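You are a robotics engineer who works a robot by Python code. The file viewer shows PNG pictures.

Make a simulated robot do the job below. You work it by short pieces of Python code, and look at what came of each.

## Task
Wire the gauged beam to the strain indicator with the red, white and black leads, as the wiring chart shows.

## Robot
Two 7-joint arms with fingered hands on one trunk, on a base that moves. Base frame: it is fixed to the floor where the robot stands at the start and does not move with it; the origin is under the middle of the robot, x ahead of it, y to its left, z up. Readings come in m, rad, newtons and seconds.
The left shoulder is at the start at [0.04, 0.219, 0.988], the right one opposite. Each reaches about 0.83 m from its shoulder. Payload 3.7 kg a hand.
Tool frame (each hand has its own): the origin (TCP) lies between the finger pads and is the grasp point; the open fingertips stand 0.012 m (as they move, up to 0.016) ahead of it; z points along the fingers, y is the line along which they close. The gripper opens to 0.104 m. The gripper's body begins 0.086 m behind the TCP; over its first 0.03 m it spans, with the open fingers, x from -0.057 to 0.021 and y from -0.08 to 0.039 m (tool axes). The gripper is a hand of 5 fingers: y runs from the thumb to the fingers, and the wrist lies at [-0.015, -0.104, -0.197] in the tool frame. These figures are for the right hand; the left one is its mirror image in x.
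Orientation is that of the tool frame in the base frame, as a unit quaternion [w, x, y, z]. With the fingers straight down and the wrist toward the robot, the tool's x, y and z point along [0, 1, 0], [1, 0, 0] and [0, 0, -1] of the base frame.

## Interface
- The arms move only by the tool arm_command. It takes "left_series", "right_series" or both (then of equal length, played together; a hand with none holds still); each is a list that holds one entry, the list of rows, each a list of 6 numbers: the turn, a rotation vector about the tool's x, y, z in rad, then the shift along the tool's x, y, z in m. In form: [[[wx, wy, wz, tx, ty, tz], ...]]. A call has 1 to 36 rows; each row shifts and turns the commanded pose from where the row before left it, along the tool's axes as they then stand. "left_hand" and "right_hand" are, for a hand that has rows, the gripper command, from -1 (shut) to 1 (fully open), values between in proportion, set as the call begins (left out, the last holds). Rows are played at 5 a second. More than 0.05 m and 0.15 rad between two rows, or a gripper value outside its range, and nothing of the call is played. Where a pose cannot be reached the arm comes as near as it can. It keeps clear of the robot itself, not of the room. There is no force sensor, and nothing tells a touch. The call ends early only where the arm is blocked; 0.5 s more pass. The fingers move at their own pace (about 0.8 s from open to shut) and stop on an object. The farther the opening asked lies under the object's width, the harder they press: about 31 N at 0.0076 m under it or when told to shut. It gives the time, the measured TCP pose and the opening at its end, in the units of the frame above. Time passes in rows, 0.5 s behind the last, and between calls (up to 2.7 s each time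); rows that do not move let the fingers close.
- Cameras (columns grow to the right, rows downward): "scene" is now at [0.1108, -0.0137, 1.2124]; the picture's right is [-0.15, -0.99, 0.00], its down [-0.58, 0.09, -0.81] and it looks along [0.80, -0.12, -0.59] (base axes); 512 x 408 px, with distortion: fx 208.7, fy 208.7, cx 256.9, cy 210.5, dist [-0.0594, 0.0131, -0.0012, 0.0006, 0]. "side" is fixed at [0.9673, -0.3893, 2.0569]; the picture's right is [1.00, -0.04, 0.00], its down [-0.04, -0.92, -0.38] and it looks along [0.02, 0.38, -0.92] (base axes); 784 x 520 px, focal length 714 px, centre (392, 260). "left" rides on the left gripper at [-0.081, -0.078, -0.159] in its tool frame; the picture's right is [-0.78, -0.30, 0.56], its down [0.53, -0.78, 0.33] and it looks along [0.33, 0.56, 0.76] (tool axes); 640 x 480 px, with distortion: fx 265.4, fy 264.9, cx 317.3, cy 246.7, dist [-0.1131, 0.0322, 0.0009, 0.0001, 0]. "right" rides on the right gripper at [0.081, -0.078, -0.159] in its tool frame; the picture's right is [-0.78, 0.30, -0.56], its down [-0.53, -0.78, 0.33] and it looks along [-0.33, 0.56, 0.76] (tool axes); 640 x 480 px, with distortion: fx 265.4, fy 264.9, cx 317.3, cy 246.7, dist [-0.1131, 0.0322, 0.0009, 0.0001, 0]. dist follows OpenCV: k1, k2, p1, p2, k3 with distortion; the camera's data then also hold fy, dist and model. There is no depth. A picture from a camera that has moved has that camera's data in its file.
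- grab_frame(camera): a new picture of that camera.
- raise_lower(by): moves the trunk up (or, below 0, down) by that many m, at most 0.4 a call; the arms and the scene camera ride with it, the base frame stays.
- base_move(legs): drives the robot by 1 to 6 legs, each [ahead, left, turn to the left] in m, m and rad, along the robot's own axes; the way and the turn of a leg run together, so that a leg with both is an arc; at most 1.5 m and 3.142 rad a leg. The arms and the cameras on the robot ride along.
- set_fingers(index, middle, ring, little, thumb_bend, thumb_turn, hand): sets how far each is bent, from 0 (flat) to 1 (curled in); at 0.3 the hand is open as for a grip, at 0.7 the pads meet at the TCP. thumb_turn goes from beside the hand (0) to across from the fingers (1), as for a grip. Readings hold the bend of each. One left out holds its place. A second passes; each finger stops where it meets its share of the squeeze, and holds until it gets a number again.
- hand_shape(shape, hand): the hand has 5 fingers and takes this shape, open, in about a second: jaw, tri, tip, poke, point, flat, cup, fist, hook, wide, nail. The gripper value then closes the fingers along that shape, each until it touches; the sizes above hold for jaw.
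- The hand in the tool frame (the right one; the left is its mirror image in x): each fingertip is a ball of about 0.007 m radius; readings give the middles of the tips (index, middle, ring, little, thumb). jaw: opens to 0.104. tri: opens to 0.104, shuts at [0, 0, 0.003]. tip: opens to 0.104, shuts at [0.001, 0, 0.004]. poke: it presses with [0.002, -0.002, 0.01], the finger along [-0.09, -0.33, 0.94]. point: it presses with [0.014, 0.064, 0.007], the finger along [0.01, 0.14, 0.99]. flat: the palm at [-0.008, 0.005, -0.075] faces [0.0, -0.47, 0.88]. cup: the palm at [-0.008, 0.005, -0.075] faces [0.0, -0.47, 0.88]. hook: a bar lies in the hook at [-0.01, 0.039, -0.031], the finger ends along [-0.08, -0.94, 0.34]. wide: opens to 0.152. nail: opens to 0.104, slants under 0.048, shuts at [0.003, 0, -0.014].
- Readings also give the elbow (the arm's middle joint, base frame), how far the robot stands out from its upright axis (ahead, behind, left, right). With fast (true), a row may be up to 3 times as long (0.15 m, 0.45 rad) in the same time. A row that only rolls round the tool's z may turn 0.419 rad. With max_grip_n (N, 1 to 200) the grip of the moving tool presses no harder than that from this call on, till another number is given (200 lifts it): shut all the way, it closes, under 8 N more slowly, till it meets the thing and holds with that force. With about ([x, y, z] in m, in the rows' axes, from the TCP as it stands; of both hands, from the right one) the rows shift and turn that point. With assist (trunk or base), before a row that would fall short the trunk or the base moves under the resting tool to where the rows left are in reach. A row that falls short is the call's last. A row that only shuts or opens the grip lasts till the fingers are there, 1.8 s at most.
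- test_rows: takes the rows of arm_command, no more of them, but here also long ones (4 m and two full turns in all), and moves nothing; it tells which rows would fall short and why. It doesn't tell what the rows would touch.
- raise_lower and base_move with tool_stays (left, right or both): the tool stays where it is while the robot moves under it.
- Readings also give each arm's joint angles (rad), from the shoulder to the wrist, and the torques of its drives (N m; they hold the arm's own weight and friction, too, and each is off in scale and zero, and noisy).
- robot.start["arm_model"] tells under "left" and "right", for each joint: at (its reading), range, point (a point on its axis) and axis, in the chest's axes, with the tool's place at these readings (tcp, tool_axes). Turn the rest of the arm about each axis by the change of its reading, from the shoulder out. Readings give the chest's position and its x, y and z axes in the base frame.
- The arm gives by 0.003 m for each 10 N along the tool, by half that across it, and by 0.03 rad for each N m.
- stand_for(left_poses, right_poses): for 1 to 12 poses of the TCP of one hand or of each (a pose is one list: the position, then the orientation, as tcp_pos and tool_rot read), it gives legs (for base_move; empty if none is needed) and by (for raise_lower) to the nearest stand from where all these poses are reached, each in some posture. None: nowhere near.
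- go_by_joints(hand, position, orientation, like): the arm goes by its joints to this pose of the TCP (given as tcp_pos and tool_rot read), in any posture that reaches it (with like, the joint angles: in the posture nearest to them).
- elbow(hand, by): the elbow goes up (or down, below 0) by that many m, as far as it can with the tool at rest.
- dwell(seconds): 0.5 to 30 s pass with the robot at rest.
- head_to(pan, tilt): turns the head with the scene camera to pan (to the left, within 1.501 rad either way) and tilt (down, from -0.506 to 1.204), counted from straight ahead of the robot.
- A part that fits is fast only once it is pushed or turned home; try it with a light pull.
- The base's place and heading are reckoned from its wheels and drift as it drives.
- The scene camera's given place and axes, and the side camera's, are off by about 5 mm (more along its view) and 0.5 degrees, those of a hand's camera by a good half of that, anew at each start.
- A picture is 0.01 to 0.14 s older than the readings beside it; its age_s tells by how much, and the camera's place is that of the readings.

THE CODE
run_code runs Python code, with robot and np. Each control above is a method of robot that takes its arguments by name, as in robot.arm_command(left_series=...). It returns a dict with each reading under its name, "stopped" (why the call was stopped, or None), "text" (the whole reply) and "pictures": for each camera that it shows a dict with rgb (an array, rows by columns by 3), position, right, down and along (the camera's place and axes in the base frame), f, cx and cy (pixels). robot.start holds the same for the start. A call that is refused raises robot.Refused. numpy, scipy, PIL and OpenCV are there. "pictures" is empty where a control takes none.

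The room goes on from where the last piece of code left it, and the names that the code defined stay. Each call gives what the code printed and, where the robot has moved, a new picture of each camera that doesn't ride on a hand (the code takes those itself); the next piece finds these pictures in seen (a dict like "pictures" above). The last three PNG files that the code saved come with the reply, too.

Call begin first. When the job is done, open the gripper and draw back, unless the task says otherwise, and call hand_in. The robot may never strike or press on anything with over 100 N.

Request:
begin()

```text
The code runs in /workdir/runs/start0.
time: 0.0
left_tcp_pos: [0.4342, 0.2206, 1.0381]
left_tool_rot: [-0.001, 0.708, 0.707, 0.0]
left_grip_width: 0.1037
left_shape: jaw
left_bend: [0.3, 0.3, 0.3, 0.3, 0.3, 0.97]
left_fingertips: [[-0.006, 0.0583, 0.0032], [0.0113, 0.0589, 0.004], [0.0284, 0.0599, 0.0001], [0.0423, 0.0569, -0.0186], [-0.0002, -0.0591, 0.0023]]
left_joint angles: [1.724, 0.815, -0.838, 1.927, 1.363, -2.011, 0.941]
left_joint torques: [13.52, -1.03, 5.49, -1.8, -0.63, 0.35, 0.15]
left_elbow: [0.2648, 0.4384, 1.0339]
right_tcp_pos: [0.4532, -0.1907, 1.0385]
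right_tool_rot: [-0.001, 0.707, 0.707, -0.001]
right_grip_width: 0.1035
right_shape: jaw
right_bend: [0.3, 0.3, 0.3, 0.3, 0.3, 0.97]
right_fingertips: [[0.0059, 0.0585, 0.0037], [-0.0107, 0.0597, 0.0041], [-0.0282, 0.0592, 0.0002], [-0.0431, 0.0572, -0.0182], [0.0, -0.0585, 0.0014]]
right_joint angles: [1.751, 0.726, -0.901, 1.868, -1.824, 1.988, -2.171]
right_joint torques: [13.3, -1.08, 3.71, -1.26, -0.41, -0.71, -0.05]
right_elbow: [0.2816, -0.4187, 1.0447]
trunk travel left (down, up): [-0.225, 0.246]
robot x, y, heading: [-0.0005, 0.0024, 0.001]
stands out: [0.529, 0.428, 0.518, 0.495]
chest position: [0.0006, -0.0009, 0.9877]
chest axes: [[1.0, 0.0, -0.0014], [0.0, 1.0, -0.0001], [0.0014, 0.0001, 1.0]]
head pan, tilt: [-0.154, 0.63]
at 0 s; pictures: scene, side
```

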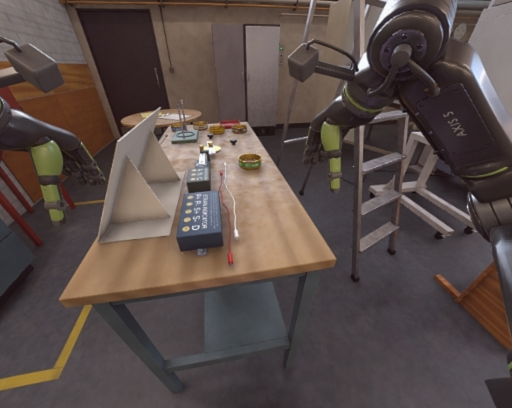

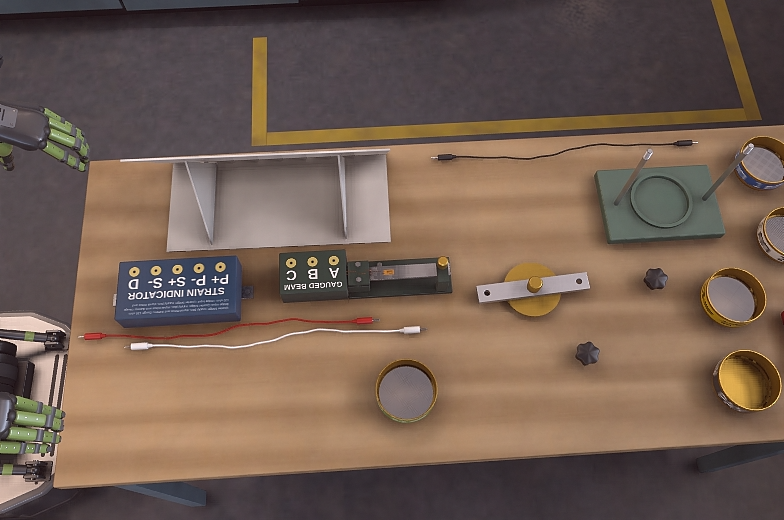

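```python
from PIL import Image
import cv2, json
print(robot.start.keys())
print({k:(v if k!='rgb' else v.shape) for k,v in robot.start['pictures']['side'].items()})
print({k:(v if k!='rgb' else v.shape) for k,v in robot.start['pictures']['scene'].items()})
print(robot.start['arm_model'])
def save(p,name,crop=None,s=1):
    im=Image.fromarray(np.asarray(p['rgb']).astype(np.uint8))
    if crop: im=im.crop(crop)
    if s!=1: im=im.resize((int(im.width*s),int(im.height*s)),Image.LANCZOS)
    im.save(name)
save(robot.start['pictures']['side'],'side.png',(60,120,480,400),3)
r=robot.grab_frame(camera='left'); print(r.keys()); save(r['pictures']['left'],'l.png',s=1.5)
r=robot.grab_frame(camera='right'); save(r['pictures']['right'],'r.png',s=1.5)
```

```text
dict_keys(['stopped', 'text', 'time', 'left_tcp_pos', 'left_tool_rot', 'left_grip_width', 'left_shape', 'left_bend', 'left_fingertips', 'left_joint angles', 'left_joint torques', 'left_elbow', 'right_tcp_pos', 'right_tool_rot', 'right_grip_width', 'right_shape', 'right_bend', 'right_fingertips', 'right_joint angles', 'right_joint torques', 'right_elbow', 'trunk travel left (down, up)', 'robot x, y, heading', 'stands out', 'chest position', 'chest axes', 'head pan, tilt', 'pictures', 'arm_model'])
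{'position': array([ 0.9673, -0.3893,  2.0569]), 'right': array([ 0.9992, -0.0398,  0.    ]), 'down': array([-0.0367, -0.9222, -0.3849]), 'along': array([ 0.0153,  0.3846, -0.923 ]), 'f': 714.3, 'cx': 392.0, 'cy': 260.0, 'age_s': 0.106, 'rgb': (520, 784, 3)}
{'position': array([ 0.1108, -0.0137,  1.2124]), 'right': array([-1.536e-01, -9.881e-01,  4.000e-04]), 'down': array([-0.5839,  0.0905, -0.8068]), 'along': array([ 0.7971, -0.1241, -0.5909]), 'f': 208.7, 'cx': 256.9, 'cy': 210.5, 'fy': 208.7, 'dist': array([-0.0594,  0.0131, -0.0012,  0.0006,  0.    ]), 'model': 'radial', 'age_s': 0.027, 'rgb': (408, 512, 3)}
{'left': {'at': [1.72439, 0.81507, -0.83741, 1.92684, 1.36293, -2.01062, 0.94056], 'range': [[-1.15192, 2.96706], [-0.40143, 2.56563], [-2.56563, 2.56563], [0.03491, 2.51327], [-2.86234, 2.86234], [-2.00713, 2.00713], [-3.00197, 3.00197]], 'point': [[0.0387, 0.1505, 0.0007], [0.0387, 0.219, 0.0007], [0.1031, 0.2883, 0.0108], [0.2622, 0.4397, 0.0492], [0.2936, 0.3812, 0.1183], [0.327, 0.2356, 0.2499], [0.3602, 0.2356, 0.2061]], 'axis': [[0.0, -1.0, -0.0001], [-0.1544, -0.0001, 0.988], [-0.6776, -0.7278, -0.106], [0.596, -0.459, -0.6589], [-0.1677, 0.7313, -0.6611], [-0.6454, -0.5884, -0.4872], [-0.6029, 0.0008, 0.7978]], 'slides': [False, False, False, False, False, False, False], 'tcp': [0.4317, 0.2205, 0.0528], 'tool_axes': [[0.0014, 1.0, 0.0001], [1.0, -0.0014, 0.0014], [0.0014, 0.0001, -1.0]]}, 'right': {'at': [1.74987, 0.72553, -0.89989, 1.86733, -1.82317, 1.98845, -2.17102], 'range': [[-1.15192, 2.96706], [-0.40143, 2.56563], [-2.56563, 2.56563], [0.03491, 2.51327], [-2.86234, 2.86234], [-2.00713, 2.00713], [-3.00197, 3.00197]], 'point': [[0.0387, -0.1508, 0.0006], [0.0387, -0.2193, 0.0006], [0.1087, -0.2824, 0.0134], [0.2801, -0.4181, 0.0573], [0.3122, -0.3567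, 0.1234], [0.3455, -0.2065, 0.2499], [0.3787, -0.2065, 0.206]], 'axis': [[0.0, -1.0, -0.0001], [0.1794, 0.0001, -0.9838], [0.7359, -0.6636, 0.1341], [-0.5464, -0.4651, 0.6965], [0.1673, 0.7542, 0.6349], [-0.6582, 0.5649, -0.4977], [0.6031, 0.0, -0.7976]], 'slides': [False, False, False, False, False, False, False], 'tcp': [0.4503, -0.1915, 0.0528], 'tool_axes': [[0.0001, 1.0, 0.0001], [1.0, -0.0001, 0.0017], [0.0017, 0.0001, -1.0]]}}
dict_keys(['stopped', 'text', 'taken', 'pictures'])
at 0 s; pictures: side.png, l.png, r.png
```

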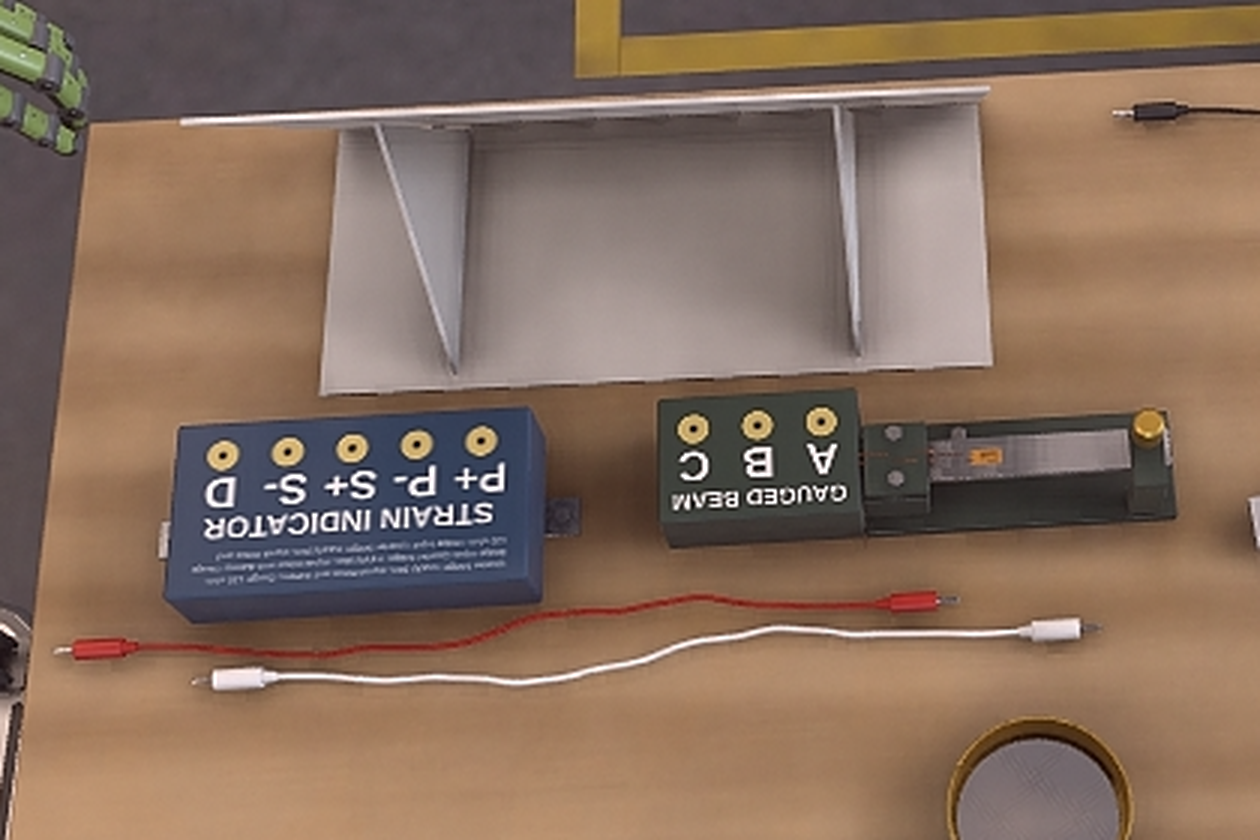

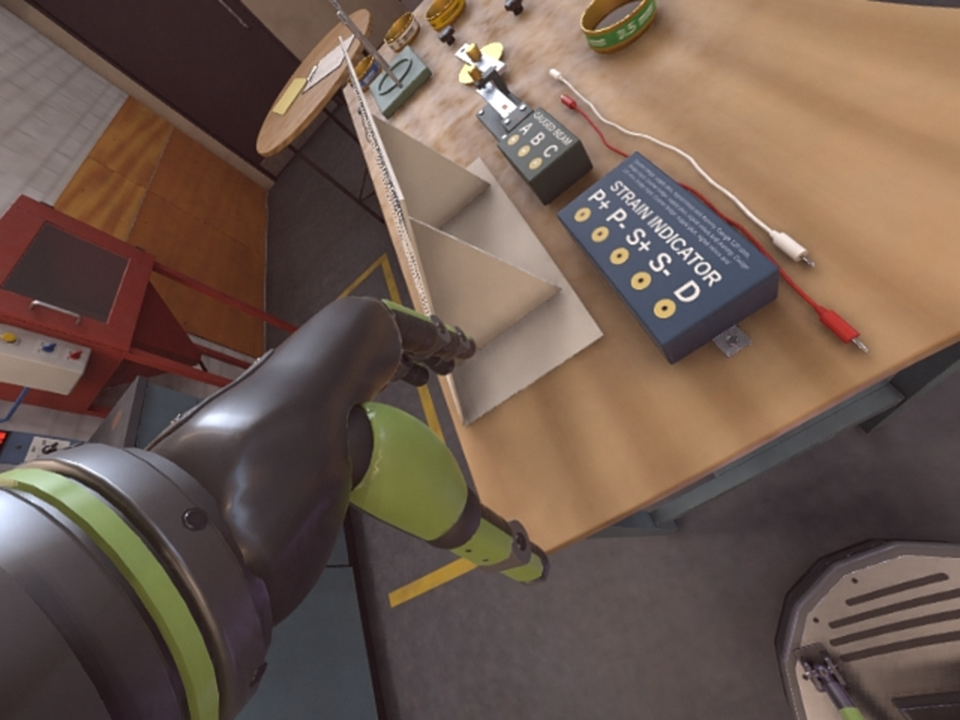

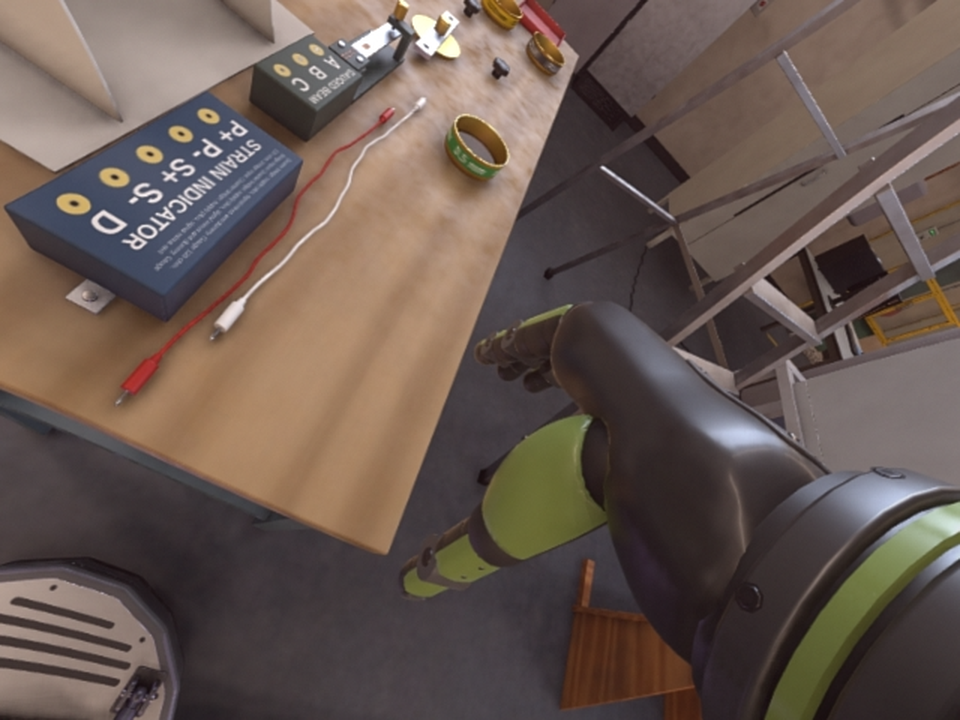

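```python
from scipy.spatial.transform import Rotation as Rot
def ray(p,u,v):
    K=np.array([[p['f'],0,p['cx']],[0,p.get('fy',p['f']),p['cy']],[0,0,1.]])
    d=p.get('dist',None)
    if d is not None:
        xy=cv2.undistortPointsIter(np.array([[[u,v]]],float),K,np.array(d,float),None,None,(cv2.TERM_CRITERIA_COUNT|cv2.TERM_CRITERIA_EPS,100,1e-9))[0,0]
    else: xy=np.array([(u-p['cx'])/p['f'],(v-p['cy'])/p['f']])
    w=xy[0]*np.array(p['right'])+xy[1]*np.array(p['down'])+np.array(p['along'])
    return np.array(p['position'],float),w/np.linalg.norm(w)
def proj(p,X):
    X=np.atleast_2d(X).astype(float)-np.array(p['position'])
    c=np.stack([X@np.array(p['right']),X@np.array(p['down']),X@np.array(p['along'])],1)
    x=c[:,0]/c[:,2]; y=c[:,1]/c[:,2]
    d=p.get('dist',None)
    if d is not None:
        k1,k2,p1,p2,k3=d; r2=x*x+y*y; s=1+k1*r2+k2*r2**2+k3*r2**3
        x,y=x*s+2*p1*x*y+p2*(r2+2*x*x), y*s+p1*(r2+2*y*y)+2*p2*x*y
    return np.squeeze(np.stack([x*p['f']+p['cx'],y*p.get('fy',p['f'])+p['cy']],1))
def onz(p,u,v,z):
    o,w=ray(p,u,v); return o+w*(z-o[2])/w[2]
def tri(obs):
    A=np.zeros((3,3));b=np.zeros(3);rs=[]
    for p,u,v in obs:
        o,w=ray(p,u,v);M=np.eye(3)-np.outer(w,w);A+=M;b+=M@o;rs.append((o,M))
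    X=np.linalg.solve(A,b)
    return X,[round(float(np.linalg.norm(M@(X-o))),4) for o,M in rs]
def grab(c): return robot.grab_frame(camera=c)['pictures'][c]
np.set_printoptions(precision=4,suppress=True,linewidth=160)
S0=robot.start['pictures']['side']; H0=robot.start['pictures']['scene']
L0=grab('left');R0=grab('right')
print('D',tri([(S0,60+222/3,120+455/3),(L0,665/1.5,308/1.5),(R0,73/1.5,203/1.5)]))
print('P+',tri([(S0,60+481/3,120+440/3),(L0,583/1.5,215/1.5),(R0,207/1.5,115/1.5)]))
print('red',tri([(S0,60+100/3,120+648/3),(L0,839/1.5,325/1.5),(R0,138/1.5,376/1.5)]))
print('corner',tri([(S0,54,488),(H0,336,260),(R0,388/1.5,550/1.5)]))
ims=[]
for pan,tilt in [(1.45,0.6),(0.7,0.5),(-0.8,0.5),(-1.45,0.6)]:
    r=robot.head_to(pan=pan,tilt=tilt)
    p=grab('scene'); ims.append(p)
look0=ims
Image.fromarray(np.vstack([np.hstack([ims[0]['rgb'],ims[1]['rgb']]),np.hstack([ims[2]['rgb'],ims[3]['rgb']])])).resize((1536,1224),Image.LANCZOS).save('a.png')
r=robot.head_to(pan=0,tilt=0.7)
```

```text
D (array([0.5286, 0.0968, 0.8779]), [0.0009, 0.002, 0.0022])
P+ (array([0.6793, 0.1019, 0.8743]), [0.0011, 0.0014, 0.0014])
red (array([ 0.4541, -0.0043,  0.836 ]), [0.0018, 0.0041, 0.0025])
corner (array([ 0.4153, -0.2583,  0.8167]), [0.0045, 0.0025, 0.0055])
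at 9 s; pictures: scene, side, a.png
```

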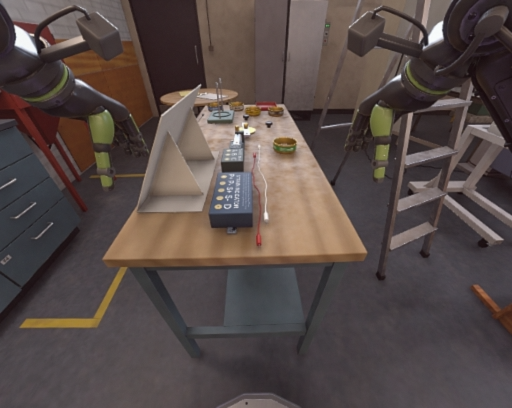

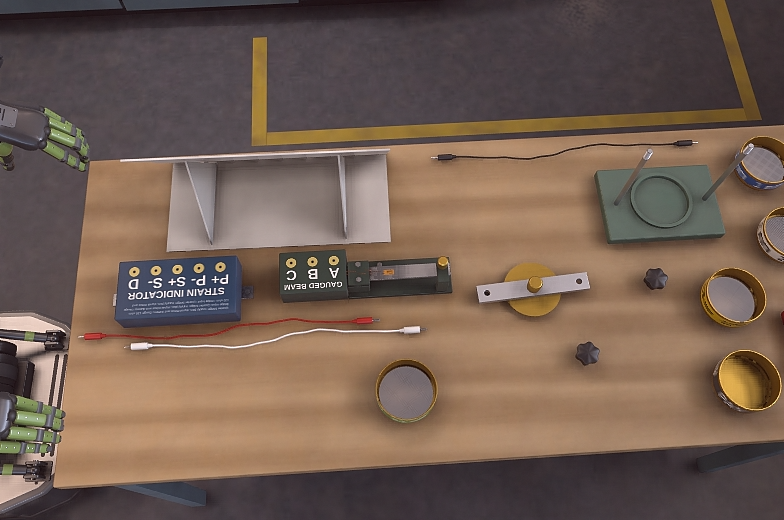

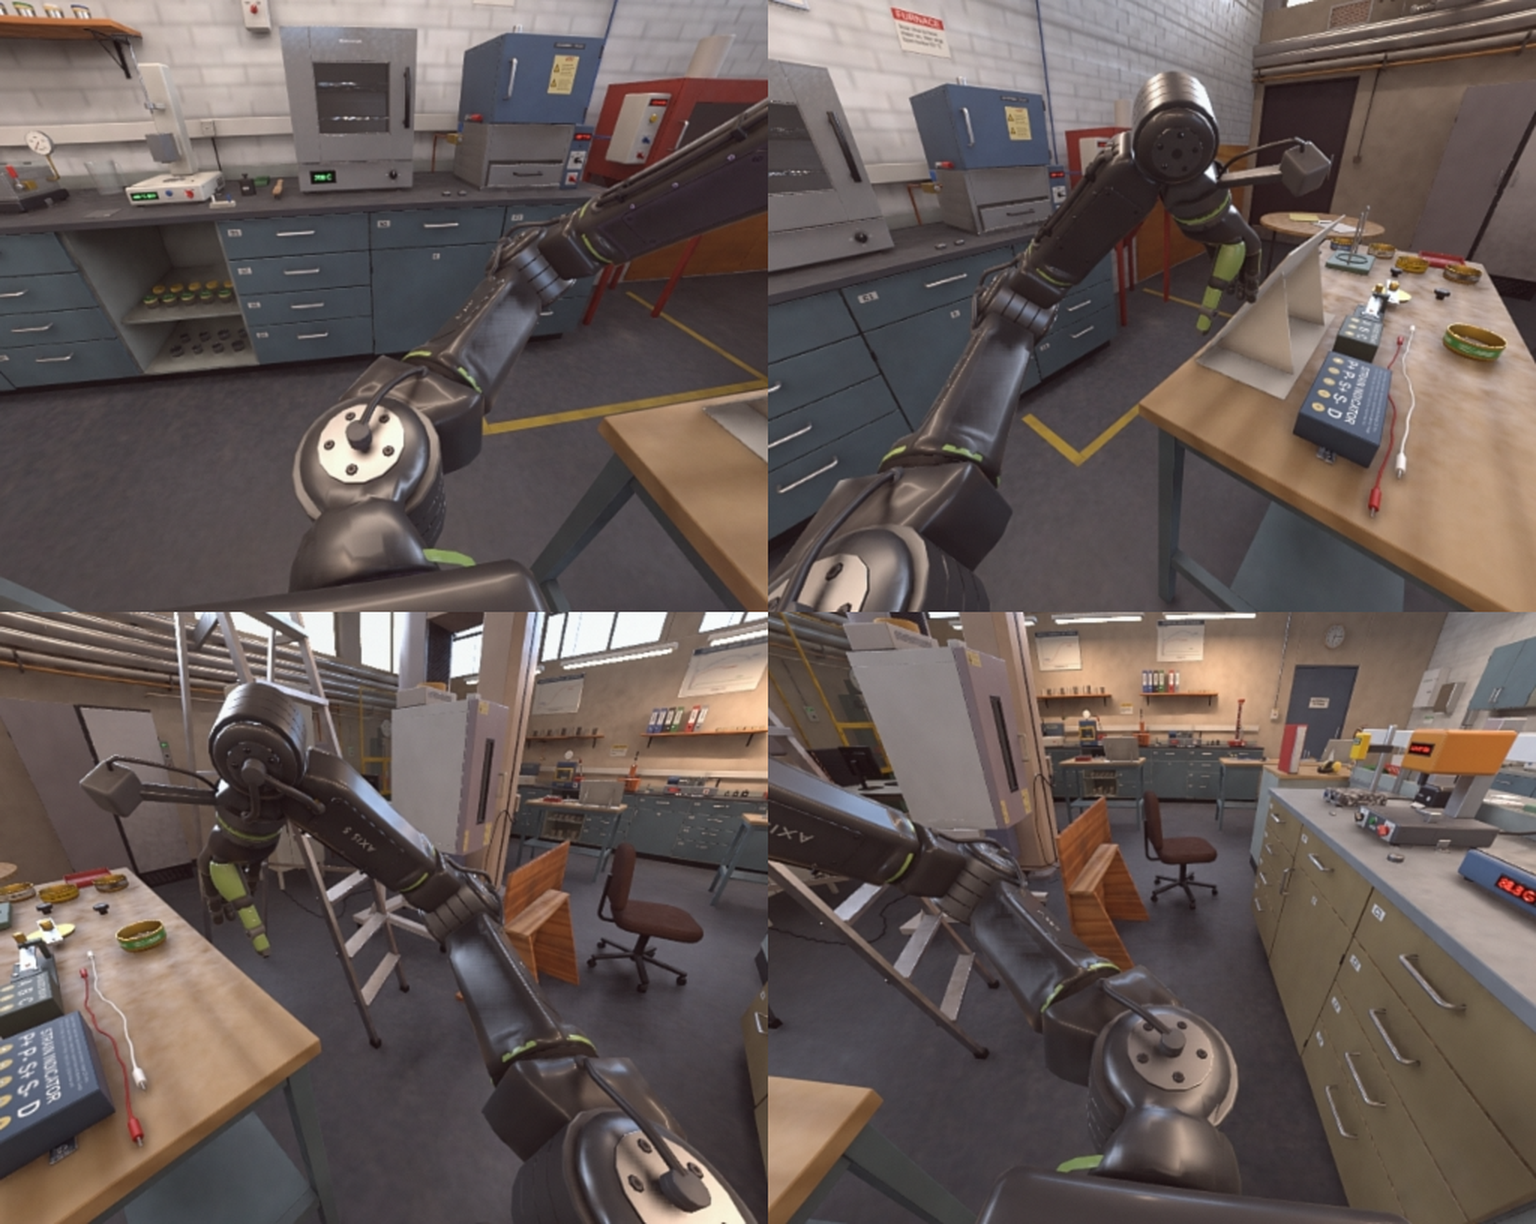

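```python
zt=0.825
for n,(u,v) in dict(c1=(54,488),c2=(91,161),c3=(784,126),c4=(784,440),blk1=(447,157),blk2=(684,143),r1=(93,336),r2=(365,320),w1=(140,346),w2=(411,330),ch1=(167,251),ch2=(390,242),ch3=(387,155),ch4=(173,164),sieve=(406,392),stand1=(597,175),stand2=(724,236)).items():
    print(n,onz(S0,u,v,zt))
for n,(u,v) in dict(A=(333,260),B=(312,261.5),C=(291,263),Pp=(220.3,266.7),Pm=(198.7,268.2),Sp=(177.3,269.3),Sm=(156,270.5),D=(134,271.7)).items():
    print(n,onz(S0,u,v,0.876))
for n,(u,v) in dict(counter1=(0,15),counter2=(300,2),yl1=(260,38),yl2=(260,140),yl3=(755,115)).items():
    print(n,onz(S0,u,v,0))
p=look0[0]
for (u,v) in [(0,396),(255,370),(590,325)]: print('counterfloor',onz(p,u/1.5,v/1.5,0))
for (u,v) in [(0,232),(255,215),(590,200)]: print('countertop',onz(p,u/1.5,v/1.5,0.88))
p=look0[2]
for (u,v) in [(376,1042-612),(405,988-612),(460,997-612)]: print('ladder',onz(p,u/1.5,v/1.5,0))
p=look0[3]
for (u,v) in [(1255-768,950-612),(1300-768,1050-612),(1365-768,1220-612)]: print('behind',onz(p,u/1.5,v/1.5,0))
H1=seen['scene']
print('chart top',tri([(S0,121,160),(H1,162,115)]),tri([(S0,389,150),(H1,201,84)]))
```

```text
c1 [ 0.4146 -0.2608  0.825 ]
c2 [0.3997 0.3603 0.825 ]
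c3 [1.7934 0.3864 0.825 ]
c4 [ 1.6369 -0.2318  0.825 ]
blk1 [1.1058 0.3413 0.825 ]
blk2 [1.583  0.3547 0.825 ]
r1 [ 0.4473 -0.0019  0.825 ]
r2 [0.9344 0.0087 0.825 ]
w1 [ 0.5331 -0.0238  0.825 ]
w2 [ 1.0164 -0.0134  0.825 ]
ch1 [0.5662 0.1591 0.825 ]
ch2 [0.9854 0.161  0.825 ]
ch3 [0.9868 0.3507 0.825 ]
ch4 [0.5628 0.347  0.825 ]
sieve [ 1.0021 -0.1249  0.825 ]
stand1 [1.3976 0.2889 0.825 ]
stand2 [1.6183 0.1482 0.825 ]
A [0.8813 0.107  0.876 ]
B [0.8437 0.1056 0.876 ]
C [0.8062 0.1041 0.876 ]
Pp [0.6803 0.102  0.876 ]
Pm [0.6419 0.1007 0.876 ]
Sp [0.604 0.1   0.876]
Sm [0.5663 0.0992 0.876 ]
D [0.5274 0.0985 0.876 ]
counter1 [-0.3861  1.4902  0.    ]
counter2 [0.7046 1.5071 0.    ]
yl1 [0.5629 1.3481 0.    ]
yl2 [0.5763 0.9212 0.    ]
yl3 [2.2589 0.9536 0.    ]
counterfloor [-1.8592  1.3532  0.    ]
counterfloor [-0.5382  1.4132  0.    ]
counterfloor [1.5959 1.5769 0.    ]
countertop [-1.1844  1.2512  0.88  ]
countertop [-0.3091  1.2906  0.88  ]
countertop [1.088  1.3597 0.88  ]
ladder [ 0.8635 -0.8013  0.    ]
ladder [ 1.0324 -1.2112  0.    ]
ladder [ 0.748  -1.3725  0.    ]
behind [-0.4194 -1.6878  0.    ]
behind [-0.5182 -0.979   0.    ]
behind [-0.568  -0.3952  0.    ]
chart top (array([0.5663, 0.2015, 1.0842]), [0.0009, 0.0009]) (array([0.9862, 0.208 , 1.0784]), [0.0005, 0.0005])
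at 9 s; pictures: none, as the robot has not moved
```

```python
ST={}
def upd(r):
    for k,v in r.items():
        if k not in('pictures',): ST[k]=v
    if r.get('stopped'): print('STOPPED:',r['stopped'])
    return r
upd(r)
def q2R(q): return Rot.from_quat([q[1],q[2],q[3],q[0]]).as_matrix()
def R2q(R):
    q=Rot.from_matrix(R).as_quat(); return [float(q[3]),float(q[0]),float(q[1]),float(q[2])]
def pose(h): return np.array(ST[h+'_tcp_pos'],float),q2R(ST[h+'_tool_rot'])
def mkrows(p0,R0,way,step=0.03,astep=0.12):
    rows=[]
    for p1,R1 in way:
        p1=np.array(p1,float)
        rv=Rot.from_matrix(R0.T@R1).as_rotvec()
        n=max(1,int(np.ceil(max(np.linalg.norm(p1-p0)/step,np.linalg.norm(rv)/astep)-1e-9)))
        Rc=R0
        for i in range(n):
            rows.append([float(x) for x in list(rv/n)+list(Rc.T@(p1-p0)/n)])
            Rc=Rc@Rot.from_rotvec(rv/n).as_matrix()
        p0,R0=p1,R1
    return rows
def grip(h,g,n=1,**kw):
    return upd(robot.arm_command(**{h+'_series':[[[0,0,0,0,0,0]]*n],h+'_hand':g},**kw))
def tips(h): return np.array(ST[h+'_fingertips'])
for sh in ['tip','nail','tri']:
    upd(robot.hand_shape(shape=sh,hand='right'))
    print(sh,'open',ST['right_bend'],ST['right_grip_width'],tips('right').tolist())
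    for g in [-0.4,-0.75]:
        r=grip('right',g)
        print('  ',g,ST['right_bend'],ST['right_grip_width'],tips('right').tolist())
    save(grab('right'),sh+'.png',s=1.5)
print(r['text'], r['pictures'].keys())
```

```text
tip open [0.31, 0.92, 0.92, 0.92, 0.3, 0.97] 0.0977 [[-0.0001, 0.0583, 0.0015], [-0.0092, -0.0028, -0.0462], [-0.0255, -0.0075, -0.0497], [-0.0366, -0.0088, -0.0568], [0.0, -0.0585, 0.0014]]
   -0.4 [0.58, 0.93, 0.95, 0.96, 0.58, 1.0] 0.0318 [[0.0003, 0.0217, 0.004], [-0.0097, -0.0051, -0.0466], [-0.0248, -0.0076, -0.0546], [-0.036, -0.0075, -0.0623], [0.0002, -0.0224, 0.0026]]
   -0.75 [0.66, 0.93, 0.96, 0.97, 0.65, 1.0] 0.0126 [[0.0012, 0.0126, 0.004], [-0.0097, -0.0051, -0.0466], [-0.0248, -0.0069, -0.0569], [-0.0357, -0.0074, -0.0625], [0.0004, -0.0127, 0.0031]]
nail open [0.32, 0.93, 0.95, 0.96, 0.33, 0.98] 0.0963 [[0.0001, 0.0561, 0.0032], [-0.009, -0.0029, -0.0469], [-0.0248, -0.0069, -0.0569], [-0.0358, -0.0085, -0.0617], [0.0007, -0.0571, 0.002]]
   -0.4 [0.71, 0.93, 0.95, 0.96, 0.5, 1.0] 0.03 [[0.0017, 0.0211, -0.0141], [-0.0091, -0.0037, -0.0477], [-0.0255, -0.007, -0.0551], [-0.0358, -0.0085, -0.0617], [0.0019, -0.0217, -0.0155]]
   -0.75 [0.74, 0.93, 0.95, 0.96, 0.5, 1.0] 0.0126 [[0.0035, 0.0123, -0.014], [-0.0096, -0.004, -0.0472], [-0.025, -0.0069, -0.0564], [-0.0364, -0.008, -0.0622], [0.0029, -0.0137, -0.0146]]
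tri open [0.31, 0.34, 0.95, 0.96, 0.33, 0.98] 0.0962 [[0.0082, 0.0564, 0.0029], [-0.0098, 0.0538, 0.0053], [-0.0249, -0.0071, -0.0551], [-0.0362, -0.0084, -0.0625], [0.0015, -0.0572, 0.0018]]
   -0.4 [0.61, 0.6, 0.96, 0.97, 0.59, 1.0] 0.0299 [[0.0079, 0.0202, 0.0029], [-0.0085, 0.0196, 0.0032], [-0.0242, -0.0074, -0.0567], [-0.0357, -0.008, -0.0629], [-0.0001, -0.017, 0.0017]]
   -0.75 [0.7, 0.7, 0.96, 0.97, 0.65, 1.0] 0.0133 [[0.0081, 0.0101, 0.003], [-0.0094, 0.01, 0.0017], [-0.0247, -0.0071, -0.0565], [-0.0357, -0.008, -0.0629], [0.0009, -0.0067, 0.0]]
time: 22.6
left_tcp_pos: [0.4343, 0.2209, 1.038]
left_tool_rot: [-0.001, 0.708, 0.707, 0.0]
left_grip_width: 0.1037
left_shape: jaw
left_bend: [0.3, 0.3, 0.3, 0.3, 0.3, 0.97]
left_fingertips: [[-0.006, 0.0583, 0.0032], [0.0113, 0.0589, 0.004], [0.0284, 0.0599, 0.0001], [0.0423, 0.0569, -0.0186], [-0.0002, -0.0591, 0.0023]]
left_joint angles: [1.724, 0.815, -0.838, 1.925, 1.363, -2.011, 0.939]
left_joint torques: [13.22, -1.07, 5.46, -1.83, -0.59, 0.32, 0.16]
left_elbow: [0.2648, 0.4384, 1.0339]
right_tcp_pos: [0.4514, -0.1909, 1.0394]
right_tool_rot: [-0.001, 0.707, 0.707, -0.001]
right_grip_width: 0.0133
right_shape: tri
right_bend: [0.7, 0.7, 0.96, 0.97, 0.65, 1.0]
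right_fingertips: [[0.0081, 0.0101, 0.003], [-0.0094, 0.01, 0.0017], [-0.0247, -0.0071, -0.0565], [-0.0357, -0.008, -0.0629], [0.0009, -0.0067, 0.0]]
right_joint angles: [1.752, 0.726, -0.899, 1.868, -1.82, 1.991, -2.171]
right_joint torques: [13.37, -1.3, 3.6, -1.22, -0.41, -0.65, -0.06]
right_elbow: [0.2792, -0.4157, 1.0445]
right joints allow a turn about the tool's z of: [1.92, -0.698]
trunk travel left (down, up): [-0.225, 0.246]
robot x, y, heading: [-0.0005, 0.0024, 0.001]
stands out: [0.511, 0.428, 0.518, 0.496]
chest position: [0.0006, -0.0009, 0.9877]
chest axes: [[1.0, 0.0, -0.0013], [0.0, 1.0, -0.0001], [0.0013, 0.0001, 1.0]]
head pan, tilt: [0.002, 0.698] dict_keys([])
at 23 s; pictures: scene, side, tip.png, nail.png, tri.png
```

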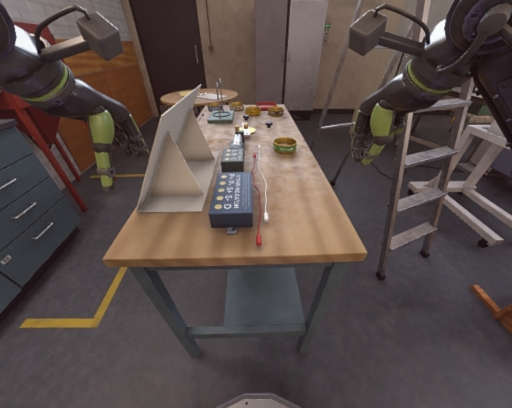

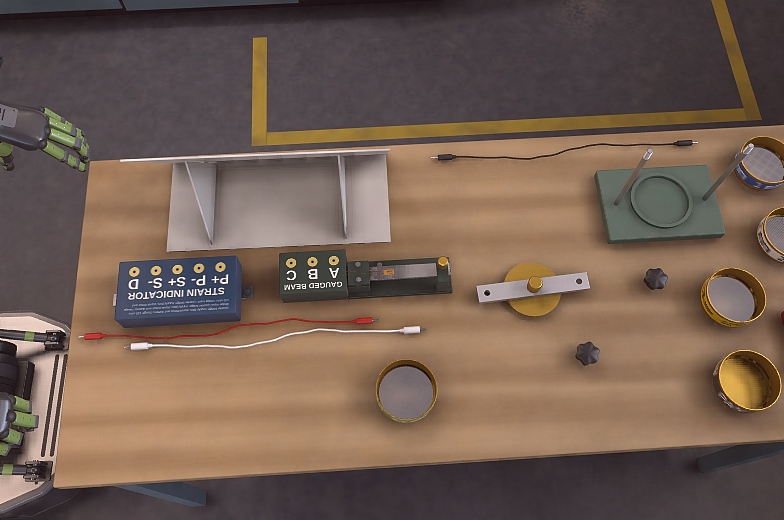

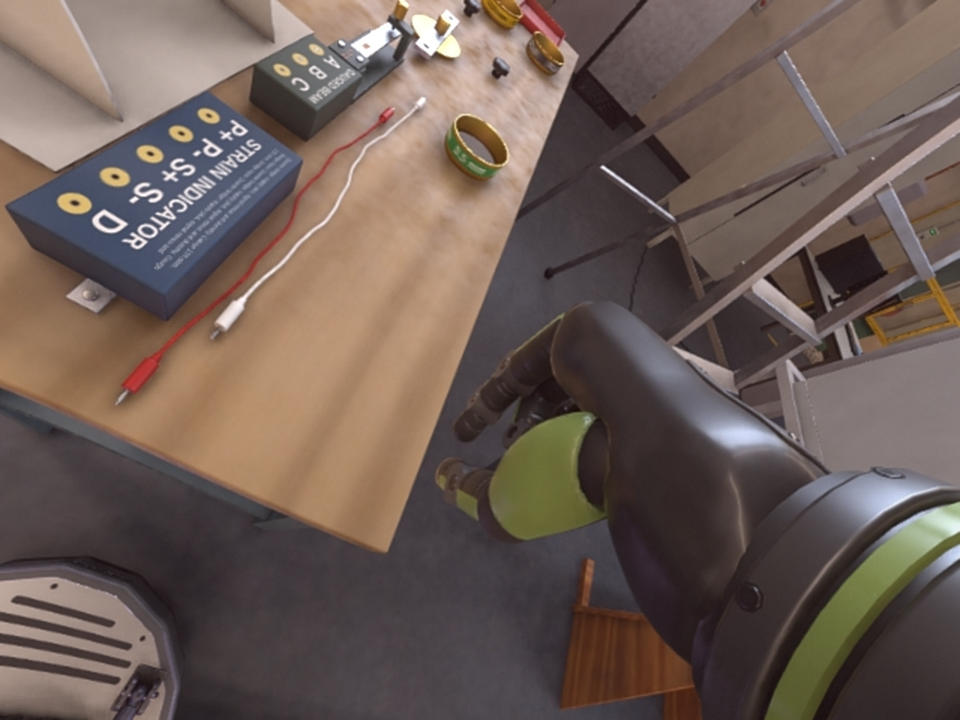

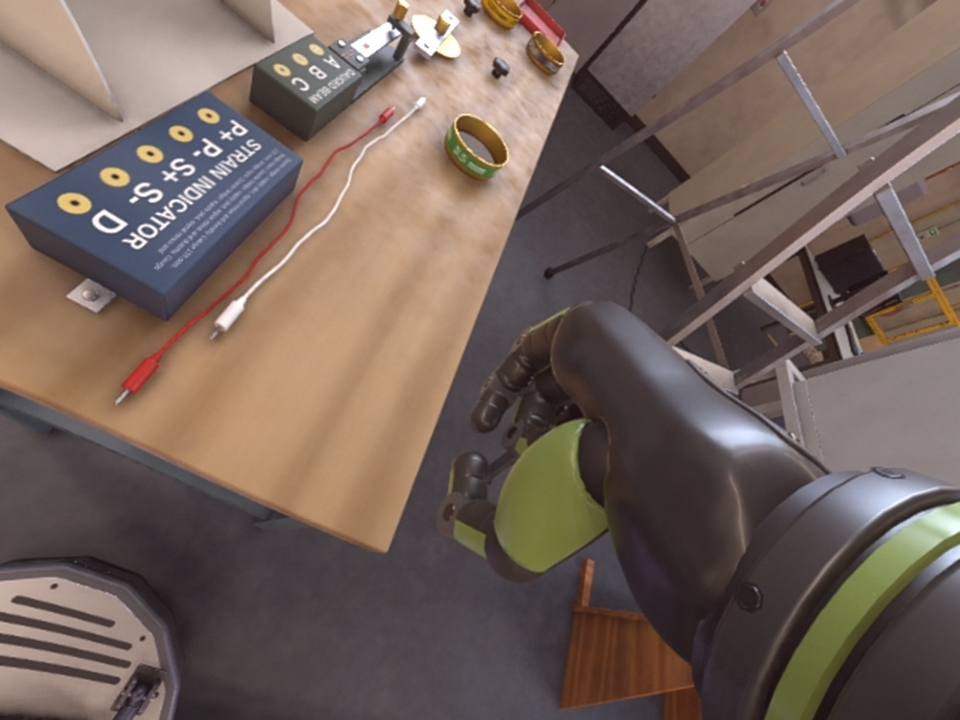

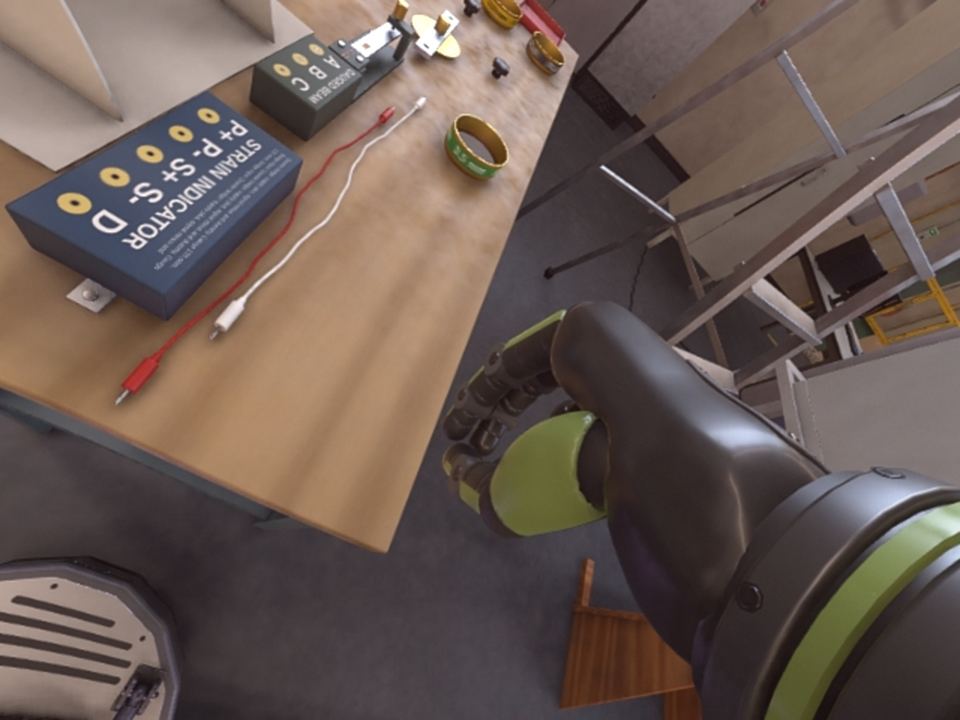

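```python
upd(robot.hand_shape(shape='tip',hand='right'))
upd(robot.raise_lower(by=0.18))
r=upd(robot.base_move(legs=[[0.03,0.8,0]]))
print(ST['robot x, y, heading'],ST['right_tcp_pos'],ST['left_tcp_pos'])
upd(robot.head_to(pan=0,tilt=0.7))
```

```text
[0.0279, 0.7976, 0.012] [0.4809, 0.6143, 1.2204] [0.4579, 1.0275, 1.217]
at 32 s; pictures: scene, side
```

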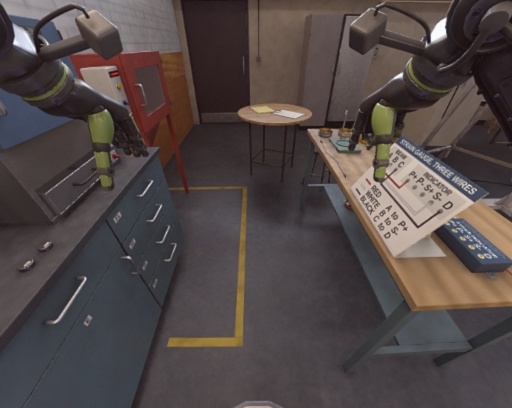

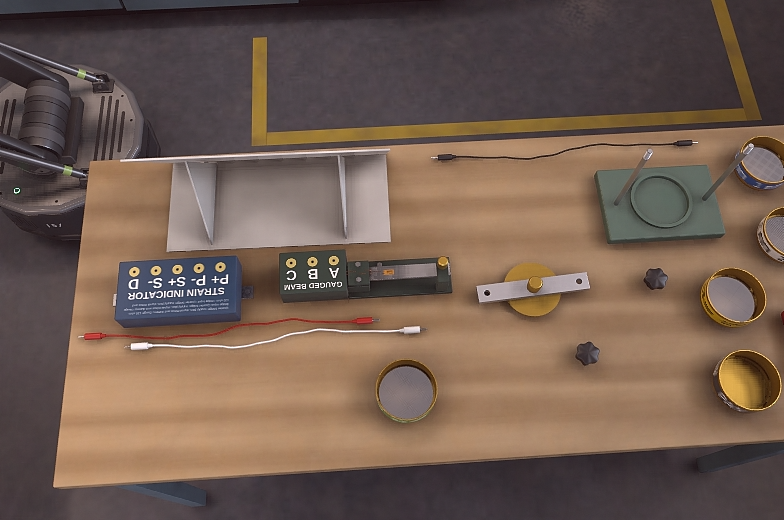

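```python
r=upd(robot.base_move(legs=[[0.6,0.0,0]]))
print(ST['robot x, y, heading'],ST['right_tcp_pos'],ST['right_elbow'])
upd(robot.head_to(pan=-1.45,tilt=0.75))
p=grab('scene'); save(p,'a.png',s=2.5)
save(grab('right'),'r.png',s=1.5)
```

```text
[0.6356, 0.8083, 0.01] [1.0875, 0.6193, 1.2203] [0.9215, 0.3903, 1.2245]
at 38 s; pictures: scene, side, a.png, r.png
```

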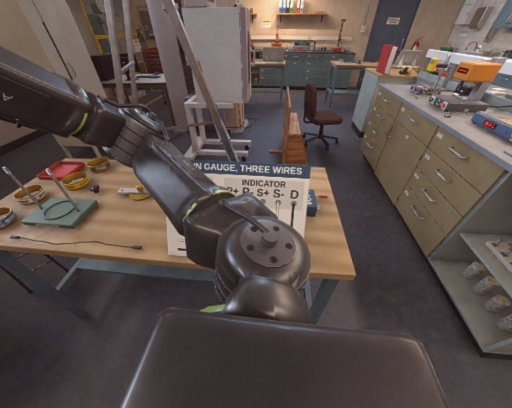

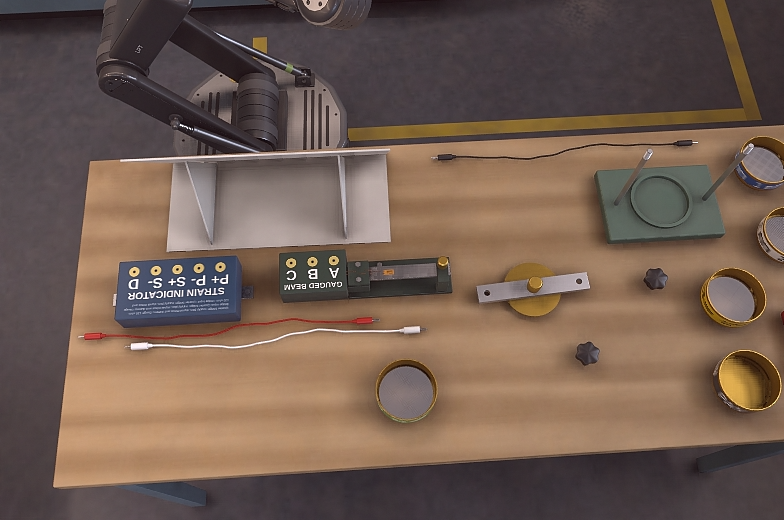

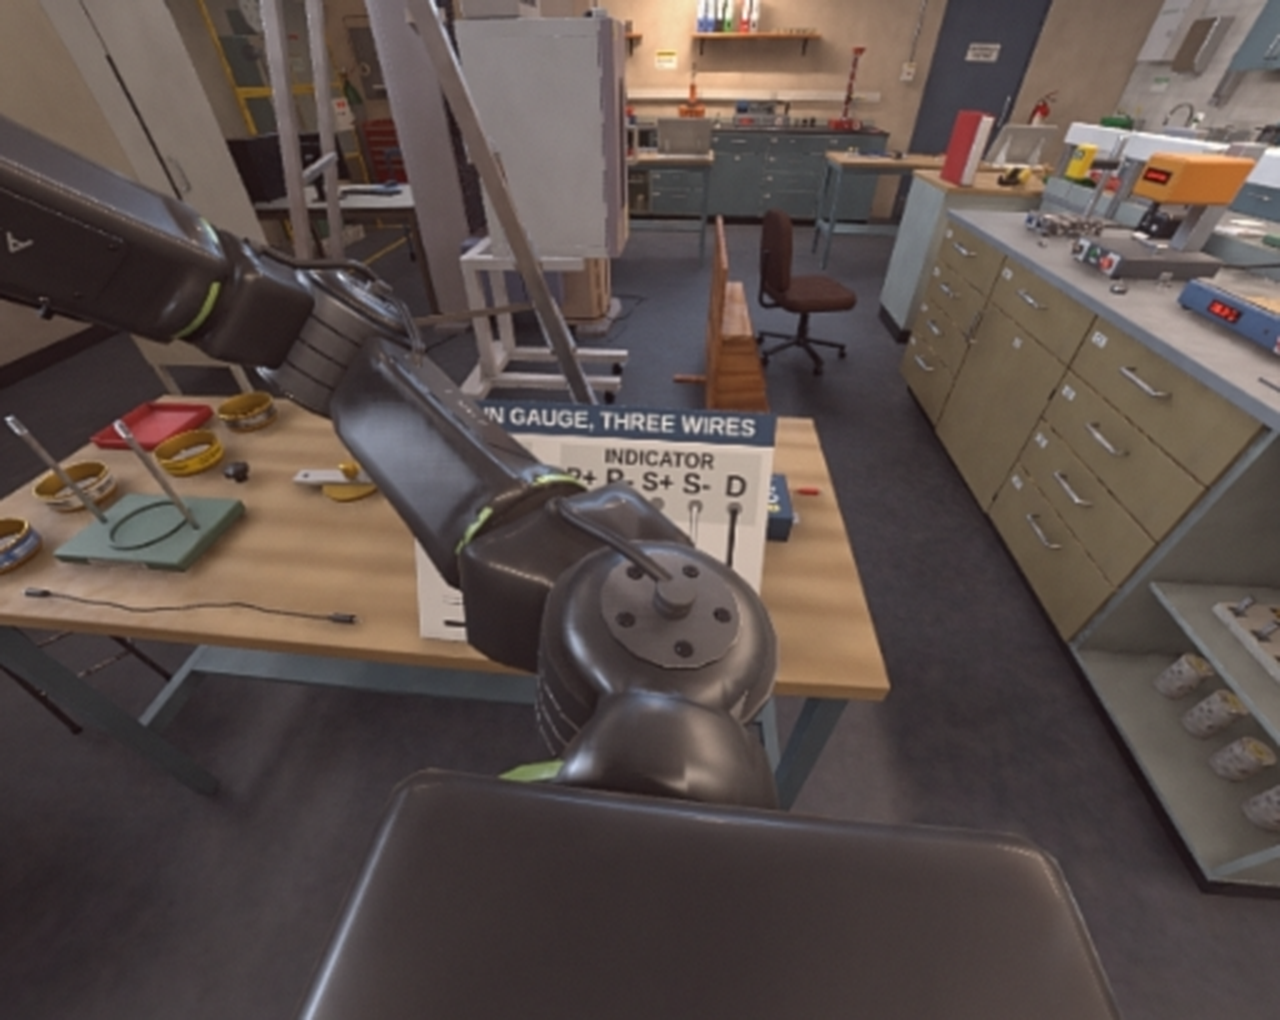

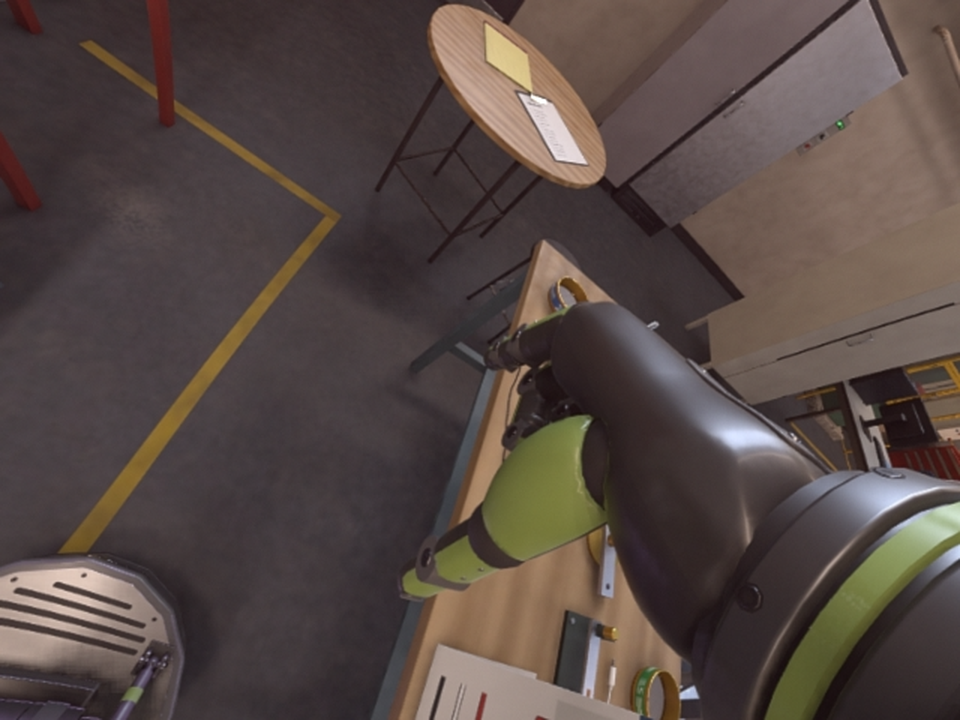

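```python
from scipy.optimize import least_squares
AM=robot.start['arm_model']
def fk(h,q,chest=None,full=False):
    m=AM[h]; R=np.eye(3); t=np.zeros(3); pts=[]
    for i in range(7):
        a=np.array(m['axis'][i]);a=a/np.linalg.norm(a); c=np.array(m['point'][i])
        pts.append(R@c+t)
        Ri=Rot.from_rotvec(a*(q[i]-m['at'][i])).as_matrix()
        t=t+R@(c-Ri@c); R=R@Ri
    p=R@np.array(m['tcp'])+t; T=R@np.array(m['tool_axes']).T
    if chest is None: chest=(np.array(ST['chest position']),np.array(ST['chest axes']).T)
    c0,C=chest
    if full: return c0+C@p,C@T,np.array([c0+C@x for x in pts])
    return c0+C@p,C@T
def Rz(a): return Rot.from_rotvec([0,0,a]).as_matrix()
def chest_at(x,y,hd,z): return (np.array([x,y,z]),Rz(hd))
def ik(h,p,R,q0=None,chest=None,reg=0.01):
    rg=np.array(AM[h]['range']); lo=rg[:,0]+0.02; hi=rg[:,1]-0.02
    if q0 is None: q0=np.array(ST[h+'_joint angles'])
    q0=np.clip(q0,lo+1e-3,hi-1e-3)
    def f(q):
        a,B=fk(h,q,chest)
        return np.r_[(a-p)*5,Rot.from_matrix(R.T@B).as_rotvec(),reg*(q-q0)]
    s=least_squares(f,q0,bounds=(lo,hi),max_nfev=60)
    e=np.linalg.norm(s.fun[:6])
    return s.x,e
print(fk('right',ST['right_joint angles']),pose('right'))
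CAMP={'right':np.array([0.081,-0.078,-0.159]),'left':np.array([-0.081,-0.078,-0.159])}
def Rdown(yaw):
    # fingers down, tool y at heading yaw
    y=np.array([np.cos(yaw),np.sin(yaw),0]); z=np.array([0,0,-1.]); return np.stack([np.cross(y,z),y,z],1)
def Ry(a): return Rot.from_rotvec([0,a,0]).as_matrix()
def Rx(a): return Rot.from_rotvec([a,0,0]).as_matrix()
def test(h,way,step=0.03,astep=0.12):
    p,R=pose(h); rows=mkrows(p,R,way,step,astep)
    if len(rows)>36: rows=mkrows(p,R,way,1,3)
    r=robot.test_rows(**{h+'_series':[rows]}); print(r['text']); return r
def go(h,way,step=0.03,astep=0.12,g=None,quiet=False,**kw):
    p,R=pose(h); rows=mkrows(p,R,way,step,astep)
    for i in range(0,len(rows),36):
        a={h+'_series':[rows[i:i+36]]}
        if g is not None: a[h+'_hand']=g
        r=upd(robot.arm_command(**a,**kw))
        if r.get('stopped'): break
    p,R=pose(h); e=p-np.array(way[-1][0]); ea=np.linalg.norm(Rot.from_matrix(R.T@way[-1][1]).as_rotvec())
    if not quiet or np.linalg.norm(e)>0.004: print(h,'at',p,'err',e,round(ea,3),'q',ST[h+'_joint angles'],'elbow',ST[h+'_elbow'])
    return r
for yaw in [-0.6,-1.0,-1.4]:
    test('right',[([1.05,0.55,1.15],Rdown(yaw))])
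for yaw in [-0.8,-1.4,-1.9]:
    test('left',[([1.0,0.85,1.15],Rdown(yaw))])
```

```text
(array([1.088 , 0.6191, 1.2209]), array([[-0.0077,  1.    , -0.0019],
       [ 1.    ,  0.0077, -0.0013],
       [-0.0013, -0.0019, -1.    ]])) (array([1.0895, 0.6189, 1.2198]), array([[-0.0085,  1.    , -0.0014],
       [ 1.    ,  0.0085,  0.0014],
       [ 0.0014, -0.0014, -1.    ]]))
every row is in reach
right fingertips at the last pose, as now bent (base frame): [[1.098, 0.517, 1.148], [1.041, 0.545, 1.197], [1.03, 0.533, 1.205], [1.022, 0.524, 1.212], [1.001, 0.583, 1.148]]
every row is in reach
right fingertips at the last pose, as now bent (base frame): [[1.081, 0.501, 1.148], [1.04, 0.548, 1.197], [1.025, 0.542, 1.205], [1.014, 0.537, 1.212], [1.018, 0.599, 1.148]]
every row is in reach
right fingertips at the last pose, as now bent (base frame): [[1.06, 0.493, 1.148], [1.04, 0.552, 1.197], [1.024, 0.553, 1.205], [1.012, 0.552, 1.212], [1.04, 0.608, 1.148]]
every row is in reach
left fingertips at the last pose, as now bent (base frame): [[1.035, 0.805, 1.149], [1.048, 0.816, 1.148], [1.06, 0.827, 1.152], [1.069, 0.84, 1.17], [0.957, 0.893, 1.149]]
every row is in reach
left fingertips at the last pose, as now bent (base frame): [[1.002, 0.792, 1.149], [1.019, 0.794, 1.148], [1.036, 0.796, 1.152], [1.05, 0.802, 1.171], [0.988, 0.908, 1.149]]
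every row is in reach
left fingertips at the last pose, as now bent (base frame): [[0.974, 0.797, 1.148], [0.99, 0.791, 1.147], [1.006, 0.785, 1.151], [1.021, 0.783, 1.17], [1.017, 0.906, 1.149]]
at 38 s; pictures: scene, side
```

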